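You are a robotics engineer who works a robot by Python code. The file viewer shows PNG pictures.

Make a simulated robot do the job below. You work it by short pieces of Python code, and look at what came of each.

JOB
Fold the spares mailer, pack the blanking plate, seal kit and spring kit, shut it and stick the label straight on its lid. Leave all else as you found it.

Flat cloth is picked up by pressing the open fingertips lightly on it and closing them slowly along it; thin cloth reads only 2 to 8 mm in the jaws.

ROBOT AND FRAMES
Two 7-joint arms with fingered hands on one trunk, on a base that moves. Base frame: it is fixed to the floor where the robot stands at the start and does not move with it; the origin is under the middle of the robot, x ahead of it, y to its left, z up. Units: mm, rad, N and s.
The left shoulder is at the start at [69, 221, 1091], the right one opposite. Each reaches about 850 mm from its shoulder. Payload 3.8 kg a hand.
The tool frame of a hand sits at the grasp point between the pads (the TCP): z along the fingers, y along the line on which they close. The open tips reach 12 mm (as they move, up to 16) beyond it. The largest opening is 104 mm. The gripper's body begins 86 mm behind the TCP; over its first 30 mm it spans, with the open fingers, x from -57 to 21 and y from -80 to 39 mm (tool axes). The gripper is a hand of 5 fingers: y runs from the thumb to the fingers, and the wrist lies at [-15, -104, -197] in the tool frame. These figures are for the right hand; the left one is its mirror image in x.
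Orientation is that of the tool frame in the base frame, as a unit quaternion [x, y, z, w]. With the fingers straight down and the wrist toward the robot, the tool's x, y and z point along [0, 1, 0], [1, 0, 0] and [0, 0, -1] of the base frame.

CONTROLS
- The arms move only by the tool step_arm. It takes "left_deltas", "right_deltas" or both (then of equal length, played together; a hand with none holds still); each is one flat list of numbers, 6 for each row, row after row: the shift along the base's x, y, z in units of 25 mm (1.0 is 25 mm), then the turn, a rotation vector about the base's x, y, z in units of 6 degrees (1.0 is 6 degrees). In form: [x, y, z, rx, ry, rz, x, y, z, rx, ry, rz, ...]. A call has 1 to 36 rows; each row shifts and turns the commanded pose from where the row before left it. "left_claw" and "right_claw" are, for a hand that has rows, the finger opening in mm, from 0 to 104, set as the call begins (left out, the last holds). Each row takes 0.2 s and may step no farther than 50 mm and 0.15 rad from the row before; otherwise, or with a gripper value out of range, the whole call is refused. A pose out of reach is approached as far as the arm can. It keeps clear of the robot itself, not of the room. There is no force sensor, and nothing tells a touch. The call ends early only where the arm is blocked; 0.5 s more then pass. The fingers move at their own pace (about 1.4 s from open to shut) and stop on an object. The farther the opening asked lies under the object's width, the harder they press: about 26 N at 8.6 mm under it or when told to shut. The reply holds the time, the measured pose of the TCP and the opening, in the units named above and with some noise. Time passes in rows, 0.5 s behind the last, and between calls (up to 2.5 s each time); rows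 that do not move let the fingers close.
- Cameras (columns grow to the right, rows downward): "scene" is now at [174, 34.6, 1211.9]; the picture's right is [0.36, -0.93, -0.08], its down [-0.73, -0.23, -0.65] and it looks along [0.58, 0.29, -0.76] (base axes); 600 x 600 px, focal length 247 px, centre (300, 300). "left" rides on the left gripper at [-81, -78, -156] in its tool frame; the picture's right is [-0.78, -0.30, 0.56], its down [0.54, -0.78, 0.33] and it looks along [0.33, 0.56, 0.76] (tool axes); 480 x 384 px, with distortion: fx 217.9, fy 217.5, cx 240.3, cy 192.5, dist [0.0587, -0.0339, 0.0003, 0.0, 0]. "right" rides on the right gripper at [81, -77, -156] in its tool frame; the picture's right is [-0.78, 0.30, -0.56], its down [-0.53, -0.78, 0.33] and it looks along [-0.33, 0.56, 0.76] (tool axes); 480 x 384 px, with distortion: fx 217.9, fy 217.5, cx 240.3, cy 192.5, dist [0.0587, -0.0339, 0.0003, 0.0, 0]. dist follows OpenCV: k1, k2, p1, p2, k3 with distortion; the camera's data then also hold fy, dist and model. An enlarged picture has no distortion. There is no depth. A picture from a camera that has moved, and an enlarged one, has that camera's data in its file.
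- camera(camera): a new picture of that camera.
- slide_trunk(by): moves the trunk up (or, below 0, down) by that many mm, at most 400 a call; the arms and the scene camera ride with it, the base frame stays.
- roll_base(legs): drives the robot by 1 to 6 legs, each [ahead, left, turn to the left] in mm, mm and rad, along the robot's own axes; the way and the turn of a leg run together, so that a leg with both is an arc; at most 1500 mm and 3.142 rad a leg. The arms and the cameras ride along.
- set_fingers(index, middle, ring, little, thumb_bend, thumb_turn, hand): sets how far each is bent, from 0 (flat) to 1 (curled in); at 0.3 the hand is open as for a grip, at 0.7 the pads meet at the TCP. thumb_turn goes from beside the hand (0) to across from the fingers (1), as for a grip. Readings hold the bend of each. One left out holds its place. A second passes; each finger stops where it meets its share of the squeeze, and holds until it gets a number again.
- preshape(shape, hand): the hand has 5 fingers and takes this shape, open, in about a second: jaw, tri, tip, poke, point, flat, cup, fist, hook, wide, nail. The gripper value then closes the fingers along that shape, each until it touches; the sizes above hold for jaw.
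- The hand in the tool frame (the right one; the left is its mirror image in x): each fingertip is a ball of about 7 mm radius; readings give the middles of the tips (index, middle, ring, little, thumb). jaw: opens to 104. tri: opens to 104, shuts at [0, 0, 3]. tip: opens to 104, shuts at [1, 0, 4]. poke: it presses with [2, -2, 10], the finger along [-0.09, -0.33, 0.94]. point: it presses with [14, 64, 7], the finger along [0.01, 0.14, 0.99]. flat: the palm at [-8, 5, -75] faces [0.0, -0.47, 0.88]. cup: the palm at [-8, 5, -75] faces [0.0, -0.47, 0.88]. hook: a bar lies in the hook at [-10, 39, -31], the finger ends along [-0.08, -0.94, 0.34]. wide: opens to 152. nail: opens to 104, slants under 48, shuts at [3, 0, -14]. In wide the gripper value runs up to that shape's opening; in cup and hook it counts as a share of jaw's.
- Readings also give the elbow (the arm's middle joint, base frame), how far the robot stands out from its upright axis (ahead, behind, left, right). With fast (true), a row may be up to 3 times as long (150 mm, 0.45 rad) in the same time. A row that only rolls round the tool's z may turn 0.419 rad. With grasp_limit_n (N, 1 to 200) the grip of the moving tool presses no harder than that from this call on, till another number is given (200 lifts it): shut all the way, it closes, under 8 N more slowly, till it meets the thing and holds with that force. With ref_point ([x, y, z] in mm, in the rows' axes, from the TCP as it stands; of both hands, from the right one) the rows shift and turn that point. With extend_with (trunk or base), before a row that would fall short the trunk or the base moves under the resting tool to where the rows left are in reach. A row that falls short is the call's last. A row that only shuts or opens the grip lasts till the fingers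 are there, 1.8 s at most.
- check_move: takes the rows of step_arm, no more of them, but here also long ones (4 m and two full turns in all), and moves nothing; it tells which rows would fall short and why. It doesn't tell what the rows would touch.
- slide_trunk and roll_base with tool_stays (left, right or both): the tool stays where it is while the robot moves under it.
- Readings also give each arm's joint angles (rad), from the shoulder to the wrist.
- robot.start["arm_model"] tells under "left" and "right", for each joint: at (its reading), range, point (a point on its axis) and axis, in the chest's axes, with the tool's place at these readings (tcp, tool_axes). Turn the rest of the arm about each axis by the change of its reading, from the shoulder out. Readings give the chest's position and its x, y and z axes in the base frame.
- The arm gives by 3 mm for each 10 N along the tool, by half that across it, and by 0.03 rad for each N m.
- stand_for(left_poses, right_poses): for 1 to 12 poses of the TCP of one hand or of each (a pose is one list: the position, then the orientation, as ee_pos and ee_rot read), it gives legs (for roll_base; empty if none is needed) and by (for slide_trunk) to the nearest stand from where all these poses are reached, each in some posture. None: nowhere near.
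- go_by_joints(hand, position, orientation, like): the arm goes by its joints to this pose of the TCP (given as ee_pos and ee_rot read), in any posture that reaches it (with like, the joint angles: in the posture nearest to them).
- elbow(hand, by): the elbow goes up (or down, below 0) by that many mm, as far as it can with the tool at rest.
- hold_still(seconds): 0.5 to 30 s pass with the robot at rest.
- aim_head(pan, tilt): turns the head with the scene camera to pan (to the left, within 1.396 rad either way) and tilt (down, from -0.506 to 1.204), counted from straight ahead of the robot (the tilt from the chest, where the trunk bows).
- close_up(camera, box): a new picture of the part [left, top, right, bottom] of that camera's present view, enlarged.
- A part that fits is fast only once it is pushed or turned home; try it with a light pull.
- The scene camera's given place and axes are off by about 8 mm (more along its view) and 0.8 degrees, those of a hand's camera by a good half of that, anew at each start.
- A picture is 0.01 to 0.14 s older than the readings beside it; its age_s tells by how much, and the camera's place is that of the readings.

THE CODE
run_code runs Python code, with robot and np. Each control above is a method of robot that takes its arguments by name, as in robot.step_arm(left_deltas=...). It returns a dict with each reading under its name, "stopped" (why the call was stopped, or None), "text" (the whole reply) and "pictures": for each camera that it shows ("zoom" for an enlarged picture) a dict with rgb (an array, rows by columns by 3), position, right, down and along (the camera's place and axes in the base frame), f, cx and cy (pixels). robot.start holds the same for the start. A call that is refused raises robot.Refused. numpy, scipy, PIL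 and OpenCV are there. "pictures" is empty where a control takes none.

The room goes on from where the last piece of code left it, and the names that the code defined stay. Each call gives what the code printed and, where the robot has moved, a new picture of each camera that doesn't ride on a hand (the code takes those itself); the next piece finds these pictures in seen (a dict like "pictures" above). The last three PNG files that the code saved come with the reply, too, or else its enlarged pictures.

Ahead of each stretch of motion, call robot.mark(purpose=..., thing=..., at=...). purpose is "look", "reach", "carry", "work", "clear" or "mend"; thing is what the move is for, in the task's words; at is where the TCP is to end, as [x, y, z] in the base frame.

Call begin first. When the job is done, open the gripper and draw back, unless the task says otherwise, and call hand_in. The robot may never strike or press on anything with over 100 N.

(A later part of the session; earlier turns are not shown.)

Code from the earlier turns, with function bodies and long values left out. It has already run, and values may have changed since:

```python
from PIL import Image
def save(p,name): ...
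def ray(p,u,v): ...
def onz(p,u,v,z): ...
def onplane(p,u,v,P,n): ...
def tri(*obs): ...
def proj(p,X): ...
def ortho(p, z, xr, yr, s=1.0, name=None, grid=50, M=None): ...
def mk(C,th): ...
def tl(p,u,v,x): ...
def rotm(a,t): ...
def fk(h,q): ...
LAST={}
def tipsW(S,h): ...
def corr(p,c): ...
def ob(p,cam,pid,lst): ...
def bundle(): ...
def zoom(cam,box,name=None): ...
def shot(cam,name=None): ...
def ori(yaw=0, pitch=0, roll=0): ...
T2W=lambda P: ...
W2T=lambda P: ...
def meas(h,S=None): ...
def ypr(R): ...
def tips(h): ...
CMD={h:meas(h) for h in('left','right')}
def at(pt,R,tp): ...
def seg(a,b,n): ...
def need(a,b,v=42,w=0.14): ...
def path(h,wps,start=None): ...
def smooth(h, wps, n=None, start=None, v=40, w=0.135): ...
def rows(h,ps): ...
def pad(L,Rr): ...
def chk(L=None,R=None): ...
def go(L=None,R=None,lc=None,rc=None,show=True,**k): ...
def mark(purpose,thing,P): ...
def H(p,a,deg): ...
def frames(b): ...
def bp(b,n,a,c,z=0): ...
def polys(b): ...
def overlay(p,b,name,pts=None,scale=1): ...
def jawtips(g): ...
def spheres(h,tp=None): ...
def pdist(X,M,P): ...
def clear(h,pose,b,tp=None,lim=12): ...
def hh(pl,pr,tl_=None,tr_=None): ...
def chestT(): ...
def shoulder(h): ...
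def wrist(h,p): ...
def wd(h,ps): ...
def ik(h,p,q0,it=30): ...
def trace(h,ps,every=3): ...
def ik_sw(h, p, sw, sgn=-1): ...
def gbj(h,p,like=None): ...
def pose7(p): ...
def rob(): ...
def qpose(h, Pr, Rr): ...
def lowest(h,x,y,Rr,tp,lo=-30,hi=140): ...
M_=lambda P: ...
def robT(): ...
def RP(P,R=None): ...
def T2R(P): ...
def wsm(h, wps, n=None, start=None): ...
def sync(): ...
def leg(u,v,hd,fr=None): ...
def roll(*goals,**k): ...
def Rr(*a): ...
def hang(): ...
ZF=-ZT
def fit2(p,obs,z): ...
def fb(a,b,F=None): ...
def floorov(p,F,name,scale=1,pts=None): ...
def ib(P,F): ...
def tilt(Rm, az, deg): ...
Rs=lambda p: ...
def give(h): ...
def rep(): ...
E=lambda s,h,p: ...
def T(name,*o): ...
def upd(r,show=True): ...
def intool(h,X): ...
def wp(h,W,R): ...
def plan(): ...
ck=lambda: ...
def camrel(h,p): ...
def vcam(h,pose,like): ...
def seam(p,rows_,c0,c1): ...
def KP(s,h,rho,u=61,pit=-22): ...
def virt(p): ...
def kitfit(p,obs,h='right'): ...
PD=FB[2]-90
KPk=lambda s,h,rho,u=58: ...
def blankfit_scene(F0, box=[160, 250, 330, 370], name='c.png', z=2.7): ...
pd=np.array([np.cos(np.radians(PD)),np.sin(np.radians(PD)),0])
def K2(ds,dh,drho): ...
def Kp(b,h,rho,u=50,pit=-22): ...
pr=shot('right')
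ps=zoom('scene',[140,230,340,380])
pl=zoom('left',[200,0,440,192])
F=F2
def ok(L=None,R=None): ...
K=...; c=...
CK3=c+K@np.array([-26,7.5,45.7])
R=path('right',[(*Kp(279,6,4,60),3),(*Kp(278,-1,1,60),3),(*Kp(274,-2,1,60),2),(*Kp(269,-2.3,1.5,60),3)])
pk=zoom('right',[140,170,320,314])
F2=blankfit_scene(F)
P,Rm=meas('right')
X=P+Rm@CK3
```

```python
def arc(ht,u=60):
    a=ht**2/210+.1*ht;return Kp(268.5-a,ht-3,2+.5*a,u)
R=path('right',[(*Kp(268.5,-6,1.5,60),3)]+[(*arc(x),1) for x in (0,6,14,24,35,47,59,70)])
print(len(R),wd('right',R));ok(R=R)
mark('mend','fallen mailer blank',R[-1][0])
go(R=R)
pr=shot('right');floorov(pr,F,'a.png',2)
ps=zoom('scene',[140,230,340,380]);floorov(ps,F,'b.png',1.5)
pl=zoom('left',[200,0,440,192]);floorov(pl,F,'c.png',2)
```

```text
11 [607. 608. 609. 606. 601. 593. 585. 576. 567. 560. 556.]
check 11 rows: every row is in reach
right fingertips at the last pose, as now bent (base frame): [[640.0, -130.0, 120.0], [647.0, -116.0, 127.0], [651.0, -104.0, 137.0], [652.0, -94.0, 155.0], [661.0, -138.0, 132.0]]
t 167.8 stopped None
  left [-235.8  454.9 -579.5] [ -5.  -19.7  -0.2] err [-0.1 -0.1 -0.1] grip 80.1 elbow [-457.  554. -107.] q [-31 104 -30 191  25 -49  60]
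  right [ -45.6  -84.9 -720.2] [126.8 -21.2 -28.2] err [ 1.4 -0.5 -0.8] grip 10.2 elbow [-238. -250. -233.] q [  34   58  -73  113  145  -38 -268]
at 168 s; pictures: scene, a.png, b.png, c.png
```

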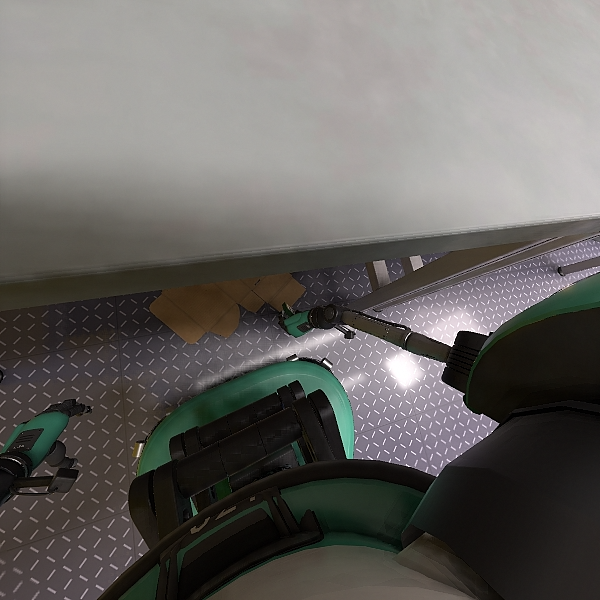

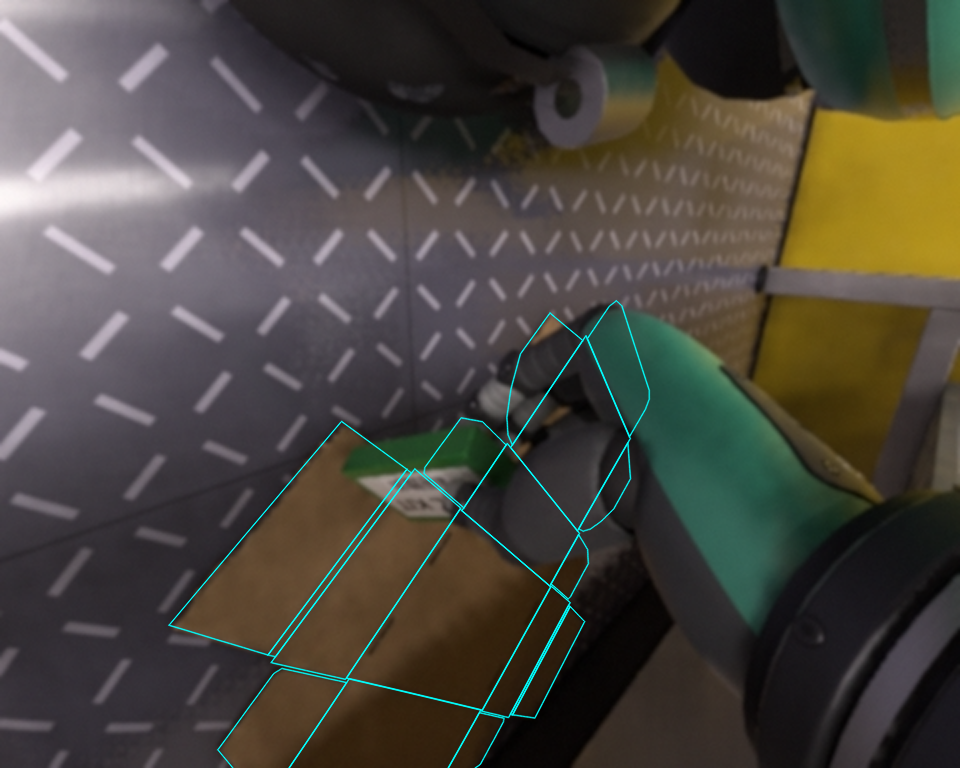

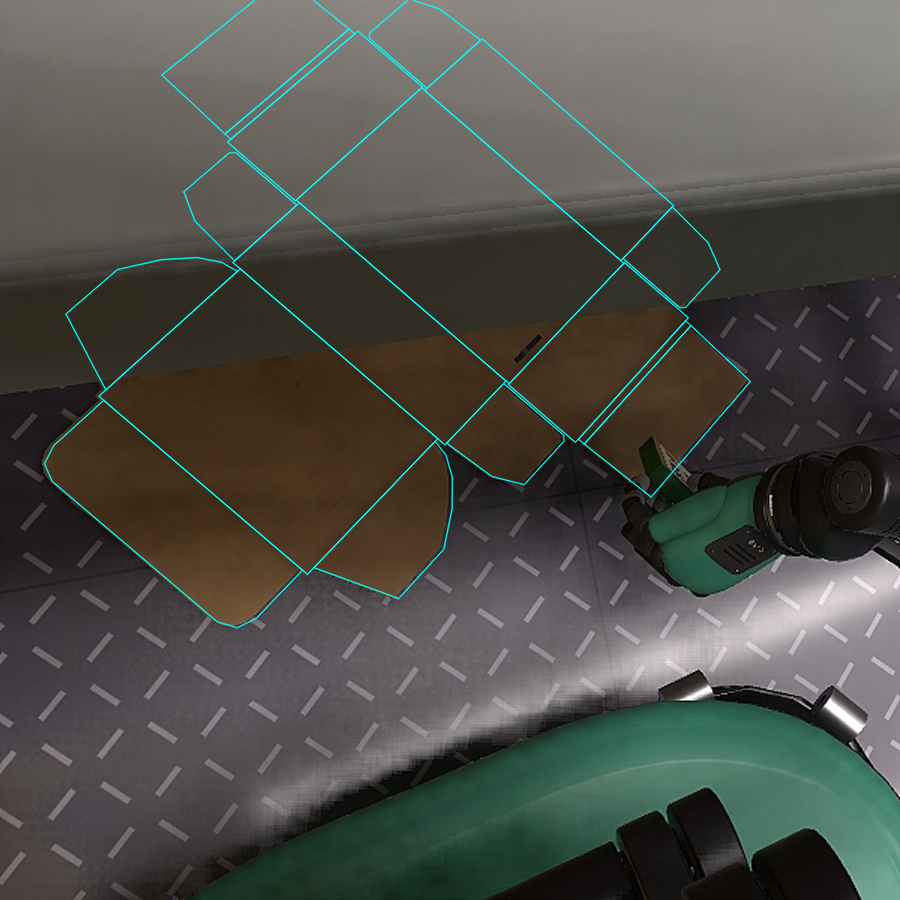

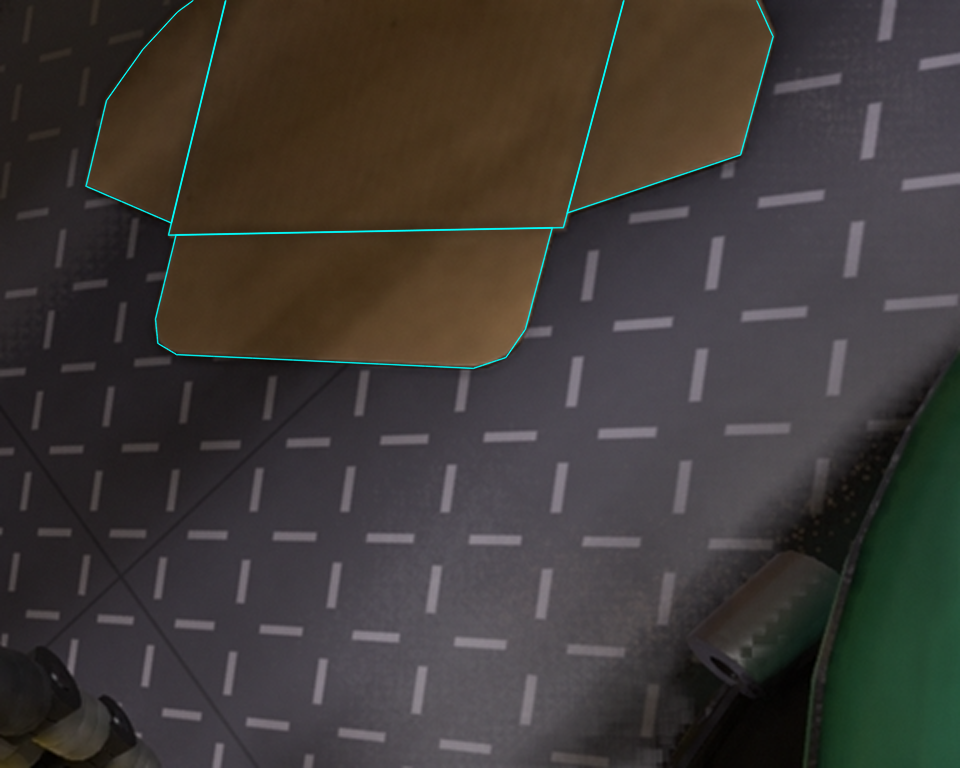

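```python
pk_load=pk
pk=zoom('right',[140,170,320,314]);Image.fromarray(np.asarray(pk['rgb'])).resize((1200,960),Image.BICUBIC).save('a.png')
F2=blankfit_scene(F)
```

```text
blank [234.7  35.8 128.5] 42 0.4 far corner [492.8 151.4]
at 168 s; pictures: a.png, c.png
```

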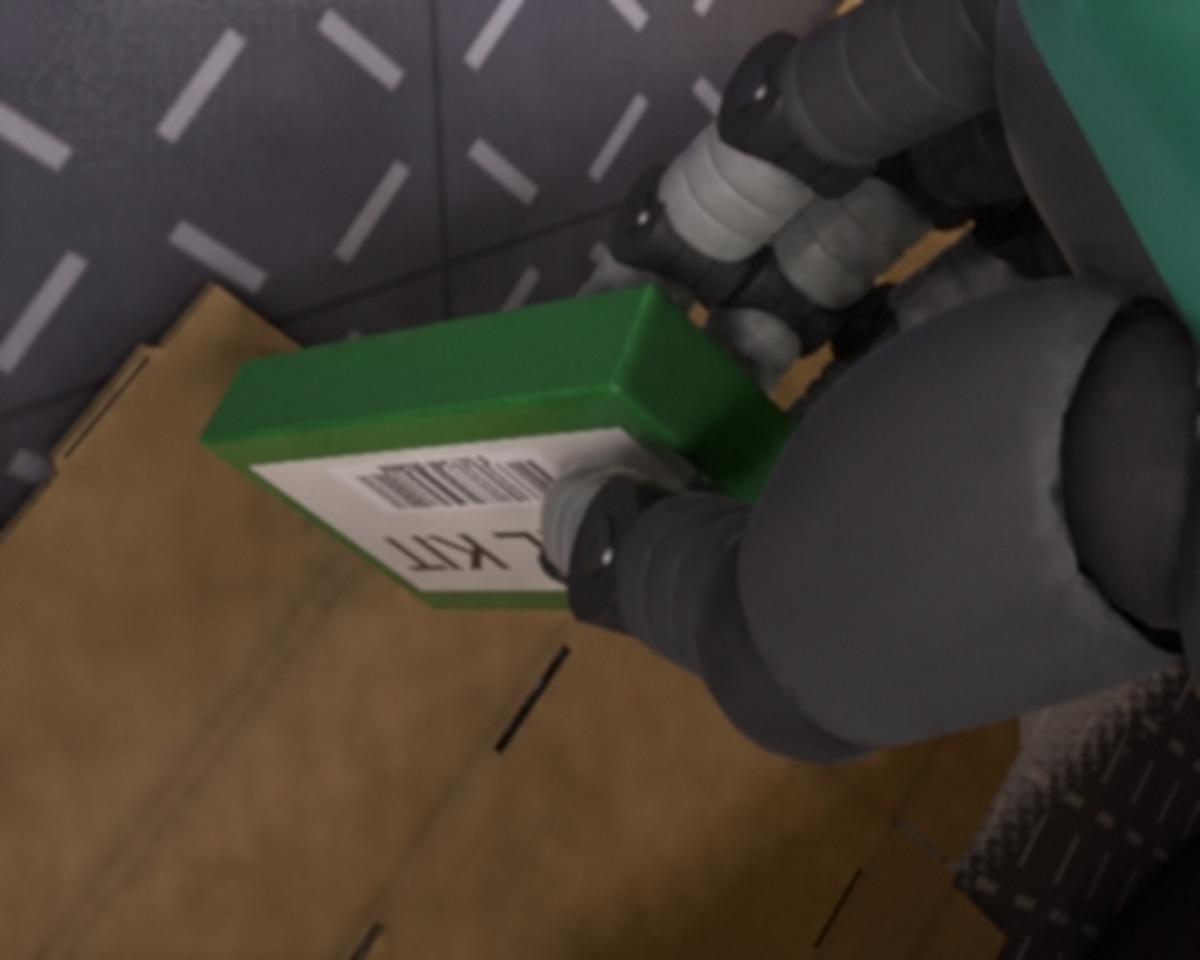

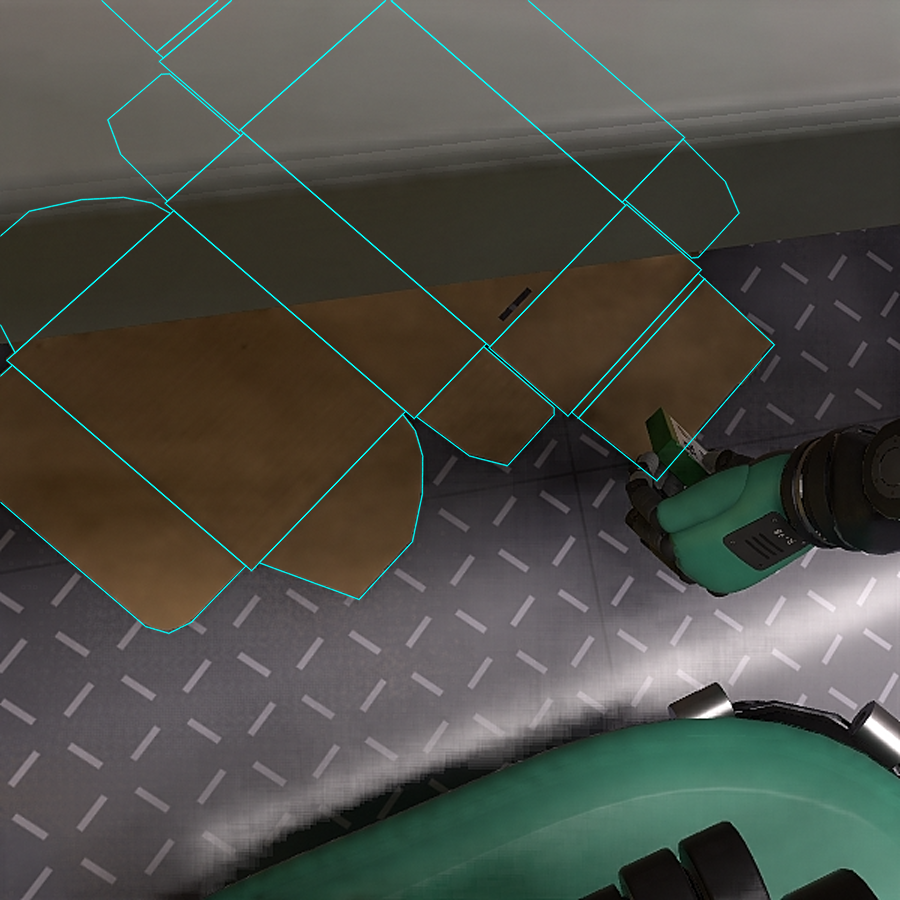

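```python
F=F2
c,K,Tk=kitfit(pk,[((1,-1,1),201/2.5,441/2.5),((1,-1,-1),614/2.5,386/2.5),((1,1,-1),650/2.5,283/2.5),((1,1,1),244/2.5,361/2.5),((-1,-1,1),431/2.5,608/2.5)])
CK3=c+K@np.array([-26,7.5,45.7]);K3=K.copy();print(CK3)
R=smooth('right',[Kp(270,30,6,58),Kp(279,6,2,58)],6);R+=path('right',[(*Kp(278,-1,1,58),2),(*Kp(274,-2.5,1,58),2),(*Kp(269.5,-3.5,2,58),3)],R[-1])
print(wd('right',R));ok(R=R)
mark('mend','fallen mailer blank',R[-1][0])
go(R=R)
LOG=[]
def snap():
    d=dict(k=zoom('right',[170,230,250,294]),e=zoom('right',[120,270,262,384]),s=zoom('scene',[255,262,315,322]),m=meas('right'),c=CMD['right'],t=LAST['t']);LOG.append(d);return d
d=snap();Image.fromarray(d['k']['rgb']).save('a.png');Image.fromarray(d['e']['rgb']).save('b.png');Image.fromarray(d['s']['rgb']).save('c.png')
P,Rm=meas('right');X=P+Rm@CK3;print(ib(X,F),X[2]-ZF)
```

```text
kit [-2.4 -1.6 33.9] [ 1. 14.  3.] T 14.9 [-0.1  0.9 -0.8 -0.5  1.2 -0.5  1.1  1.1 -0.9 -1.8 -1.6  1.6 -0.1]
[-16.9   3.9  84.7]
[559. 564. 570. 577. 585. 596. 599. 602. 603. 605. 605. 606. 607.]
check 13 rows: every row is in reach
right fingertips at the last pose, as now bent (base frame): [[632.0, -144.0, 60.0], [640.0, -128.0, 64.0], [645.0, -113.0, 72.0], [648.0, -102.0, 87.0], [655.0, -150.0, 71.0]]
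t 170.7 stopped None
  left [-235.9  454.9 -579.6] [ -5.  -19.7  -0.2] err [-0.2 -0.  -0.2] grip 80.1 elbow [-457.  554. -107.] q [-31 104 -30 191  25 -49  60]
  right [ -58.6  -93.8 -778.8] [131.2 -21.6 -14.9] err [-1.3 -0.8  0.6] grip 10.7 elbow [-198. -180. -258.] q [  56   36  -79   67  135  -48 -264]
[ 58.1 271. ] -2.8057330377475864
at 171 s; pictures: scene, a.png, b.png, c.png
```

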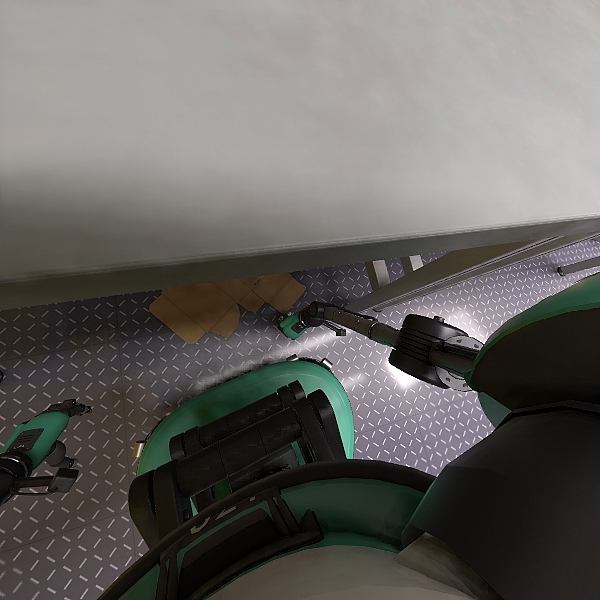

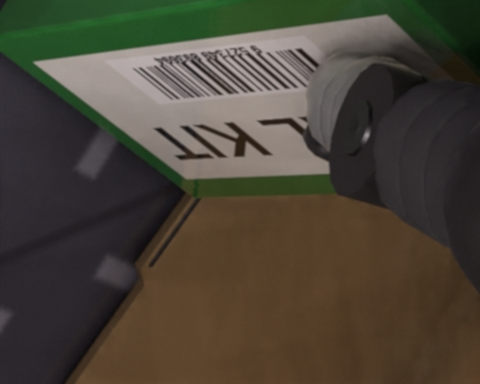

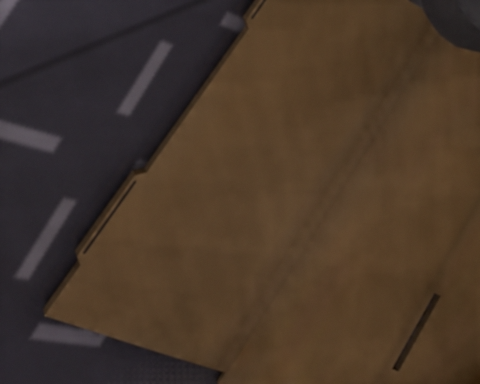

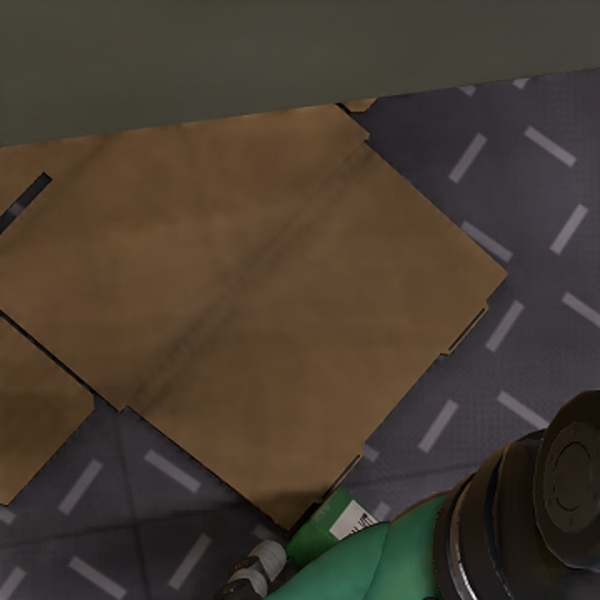

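```python
ps=zoom('scene',[280,303,296,319]);im=(255*(np.asarray(ps['rgb'])/255.)**.6).astype(np.uint8);ps['rgb']=im
P,Rm=meas('right')
pts=[[*fb(a,b,F),ZF+z] for a,b,z in [(70.5,273.5,2.7),(52,273.5,2.7),(52,276.5,2.7),(28,276.5,2.7),(28,273.5,2.7)]]
floorov(ps,F,'a.png',1.5,np.array(pts))
pr=zoom('right',[185,245,225,277]);Image.fromarray((255*(np.asarray(pr['rgb'])/255.)**.6).astype(np.uint8)).resize((960,768),Image.BICUBIC).save('b.png')
```

```text
at 171 s; pictures: a.png, b.png
```

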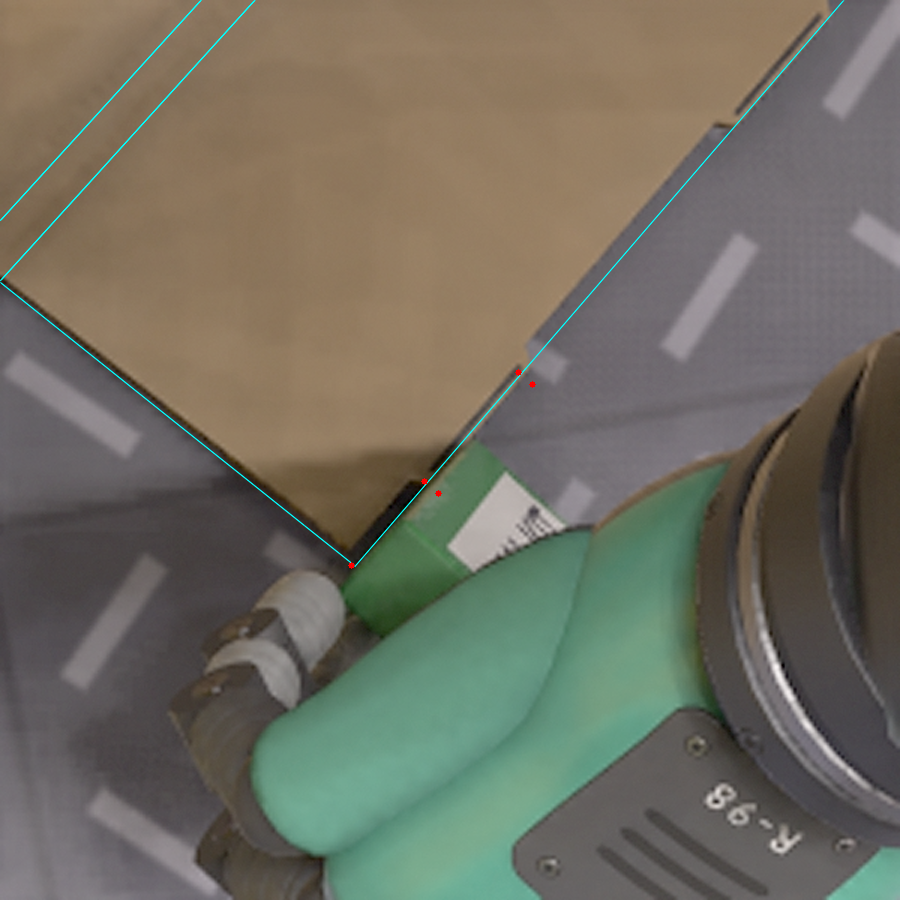

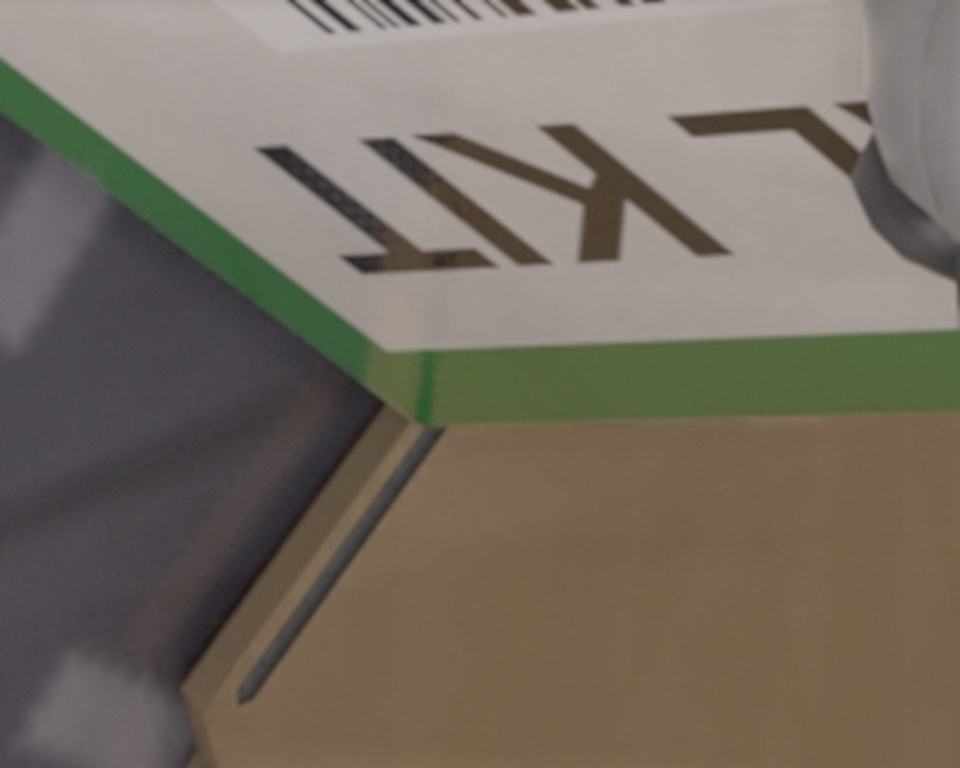

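```python
def arc(ht,u=44):
    a=ht**2/210+.1*ht;return Kp(269.3-a,ht-3,3+.5*a,u)
R=path('right',[(*Kp(277,0,2,56),2),(*Kp(278,0,2,44),2),(*Kp(275,-2.5,2,44),2),(*Kp(269.5,-3.5,2.5,44),3),(*Kp(269.3,-4.5,2.5,44),1)]+[(*arc(x),1) for x in (0,3,7,11,15,20)])
print(len(R),wd('right',R));ok(R=R)
mark('mend','fallen mailer blank',R[-1][0])
go(R=R)
pr=zoom('right',[120,190,320,384]);floorov(pr,F,'a.png',2)
ps=zoom('scene',[230,250,330,350]);floorov(ps,F,'b.png',1.5)
pk=zoom('right',[170,230,250,294]);Image.fromarray(np.asarray(pk['rgb'])).resize((960,768),Image.BICUBIC).save('c.png')
```

```text
16 [605. 603. 604. 605. 607. 608. 609. 610. 610. 611. 610. 607. 604. 600. 597. 593.]
check 16 rows: every row is in reach
right fingertips at the last pose, as now bent (base frame): [[645.0, -150.0, 78.0], [652.0, -135.0, 83.0], [656.0, -120.0, 91.0], [659.0, -110.0, 108.0], [667.0, -156.0, 90.0]]
t 174.4 stopped None
  left [-235.7  455.  -579.5] [ -5.  -19.7  -0.2] err [ 0.   0.  -0.1] grip 80.1 elbow [-457.  554. -107.] q [-31 104 -30 191  25 -49  60]
  right [ -46.7 -104.3 -762.1] [129.9 -21.6 -18.2] err [ 1.6 -0.7 -1.1] grip 9.9 elbow [-207. -211. -251.] q [  50   45  -76   82  136  -48 -263]
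at 174 s; pictures: scene, a.png, b.png, c.png
```

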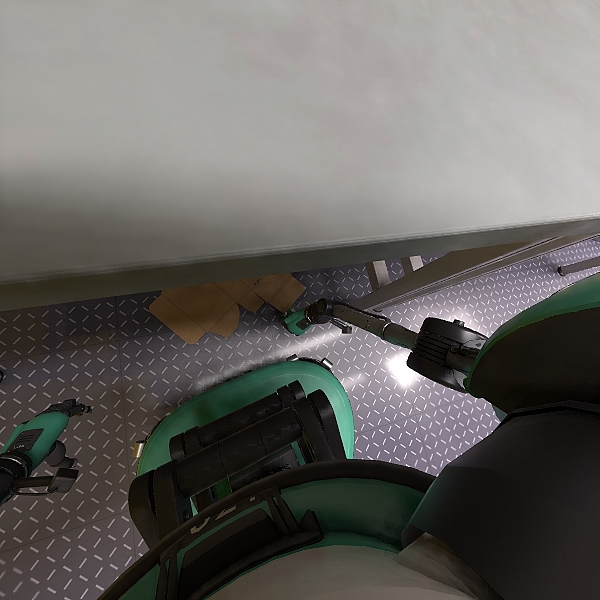

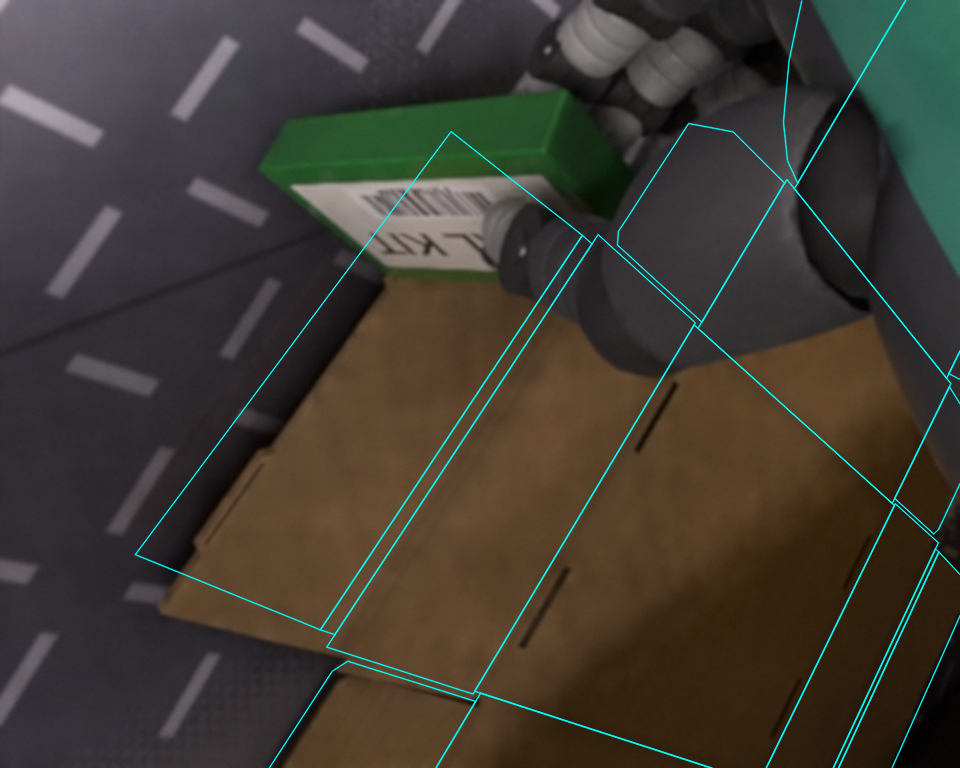

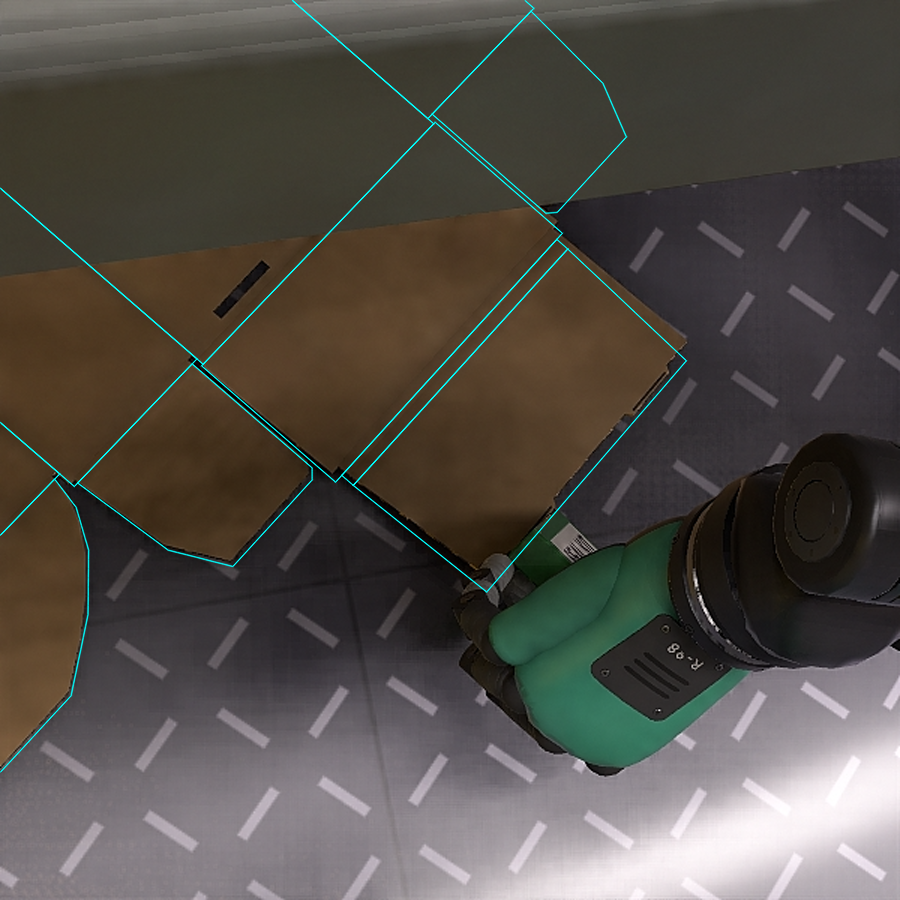

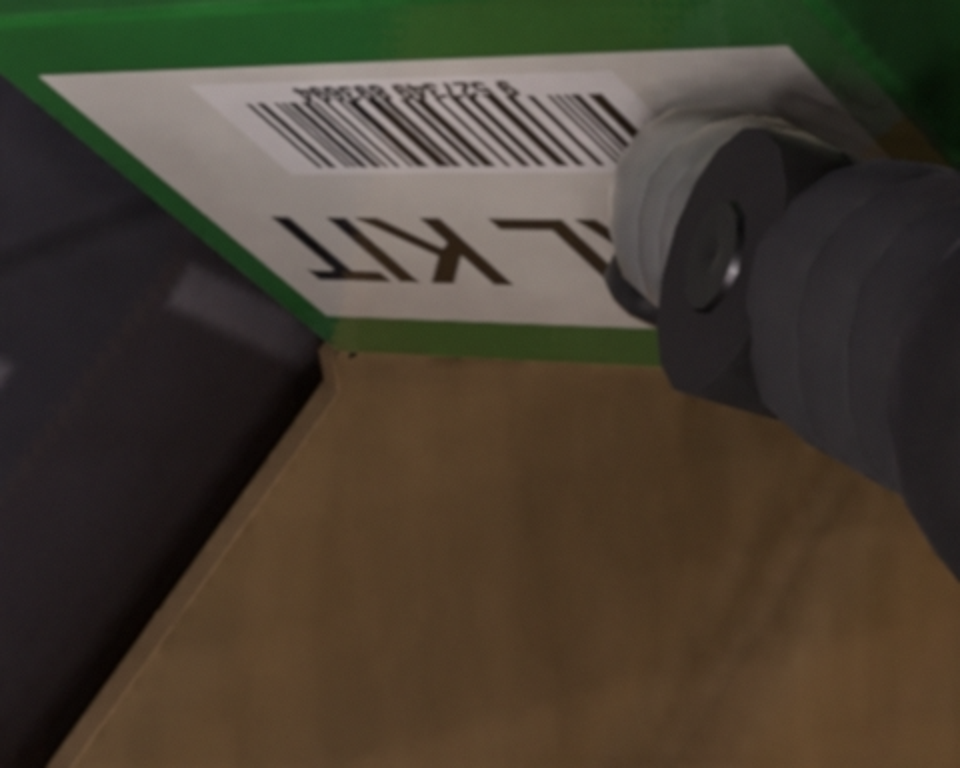

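```python
for n,o1,o2 in [('tip',(160/2,610/2),(688/1.5,340/1.5)),('tabend',(258/2,450/2),(633/1.5,414/1.5)),('strip',(337/2,668/2),(557/1.5,219/1.5))]:
    X=T(n,(pr,*o1),(ps,*o2));print(ib(X,F),X[2]-ZF)
pk=zoom('right',[140,170,320,314]);Image.fromarray(np.asarray(pk['rgb'])).resize((1200,960),Image.BICUBIC).save('a.png')
ps2=zoom('scene',[272,295,302,325]);Image.fromarray((255*(np.asarray(ps2['rgb'])/255.)**.6).astype(np.uint8)).resize((900,900),Image.BICUBIC).save('b.png')
F2=blankfit_scene(F)
```

```text
tip [  69.6 -187.8 -831.6] [0.4, 0.4]
[-72.3 268.3] 17.925352576765135
tabend [  41.1 -156.7 -834.2] [0.4, 0.4]
[-30.3 271.3] 15.296263620824334
strip [ 136.7 -144.1 -844.5] [0.4, 0.4]
[-79.8 188.6] 5.030613081421052
blank [236.9  39.  129.3] 41 0.84 far corner [493.4 158.1]
at 174 s; pictures: a.png, b.png, c.png
```

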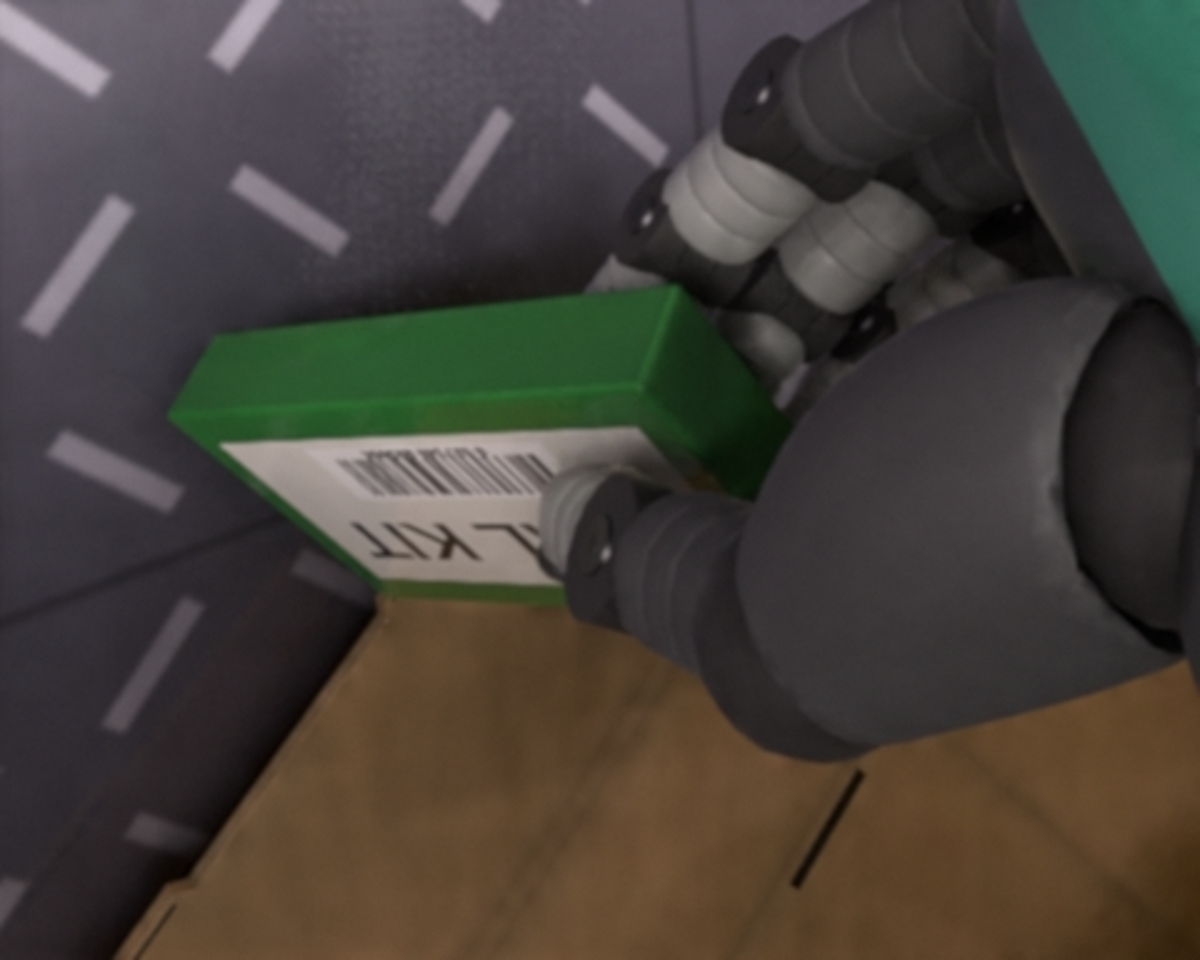

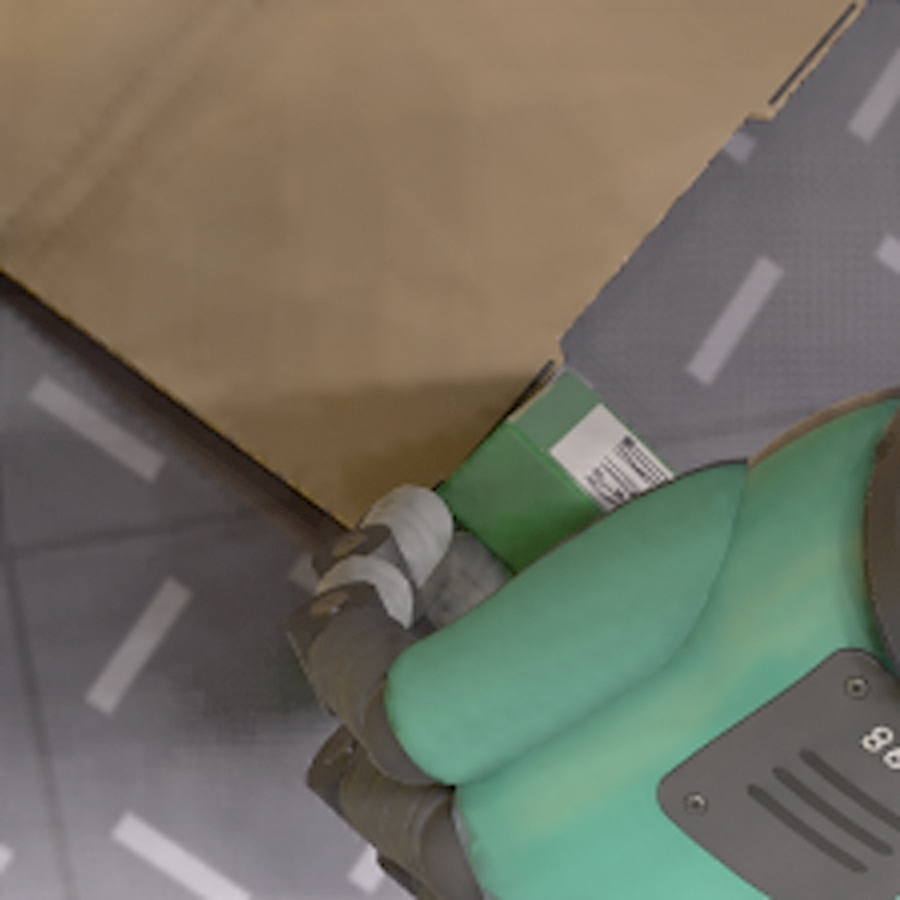

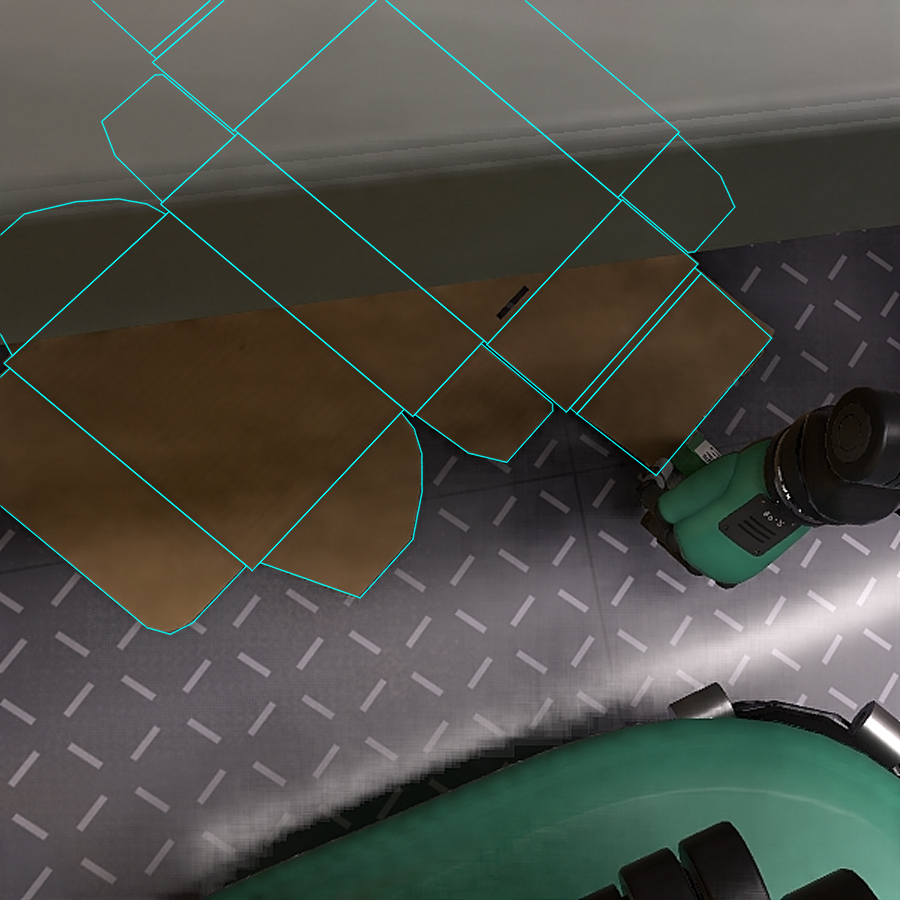

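```python
c,K,Tk=kitfit(pk,[((1,-1,1),168/2.5,417/2.5),((1,-1,-1),641/2.5,388/2.5),((1,1,-1),678/2.5,283/2.5),((1,1,1),215/2.5,336/2.5),((-1,-1,1),384/2.5,596/2.5)])
CK2=c+K@np.array([-26,7.5,45.7])
Pc,Rc=CMD['right'];X0=Pc+Rc@CK2;print(X0,ib(X0,F),X0[2]-ZF)
print('lean',np.degrees(np.arcsin((Rc@K[:,2])@pd)))
def K2(ds,dh,drho): return at(X0+pd*ds+[0,0,dh],tilt(Rc,PD,drho),CK2)
R=[]
for th in (15,20,25,30,35,40):
    R.append(K2(80*(np.cos(np.radians(10.5))-np.cos(np.radians(th))),80*np.sin(np.radians(th))-14.5,(th-10.5)*.3))
print(wd('right',R));ok(R=R)
mark('mend','fallen mailer blank',R[-1][0])
go(R=R)
pr=zoom('right',[120,190,320,384]);floorov(pr,F,'a.png',2)
ps=zoom('scene',[230,250,330,350]);floorov(ps,F,'b.png',1.5)
pk=zoom('right',[140,170,320,314]);Image.fromarray(np.asarray(pk['rgb'])).resize((1200,960),Image.BICUBIC).save('c.png')
```

```text
kit [ 1.4 -2.1 32.9] [ 2.3 20.3  3.9] T 15.3 [-0.   1.1 -0.5 -0.7  0.8 -0.4  1.1  0.9 -1.  -1.8 -1.7  1.6  0.3]
[  -5.4 -102.7 -835. ] [ 40.9 274.2] 14.516280637108252
lean -2.0473354395983883
[587. 582. 578. 574. 571. 568.]
check 6 rows: every row is in reach
right fingertips at the last pose, as now bent (base frame): [[649.0, -143.0, 108.0], [656.0, -128.0, 116.0], [659.0, -116.0, 126.0], [661.0, -107.0, 144.0], [671.0, -152.0, 121.0]]
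t 176.2 stopped None
  left [-235.8  454.9 -579.5] [ -5.  -19.7  -0.2] err [-0.1 -0.1 -0.1] grip 80.1 elbow [-457.  554. -107.] q [-31 104 -30 191  25 -49  60]
  right [ -41.3  -98.6 -731.2] [126.3 -21.6 -27.9] err [ 2.1  0.9 -1. ] grip 9.9 elbow [-232. -244. -239.] q [  36   55  -69  103  155  -40 -282]
at 176 s; pictures: scene, a.png, b.png, c.png
```

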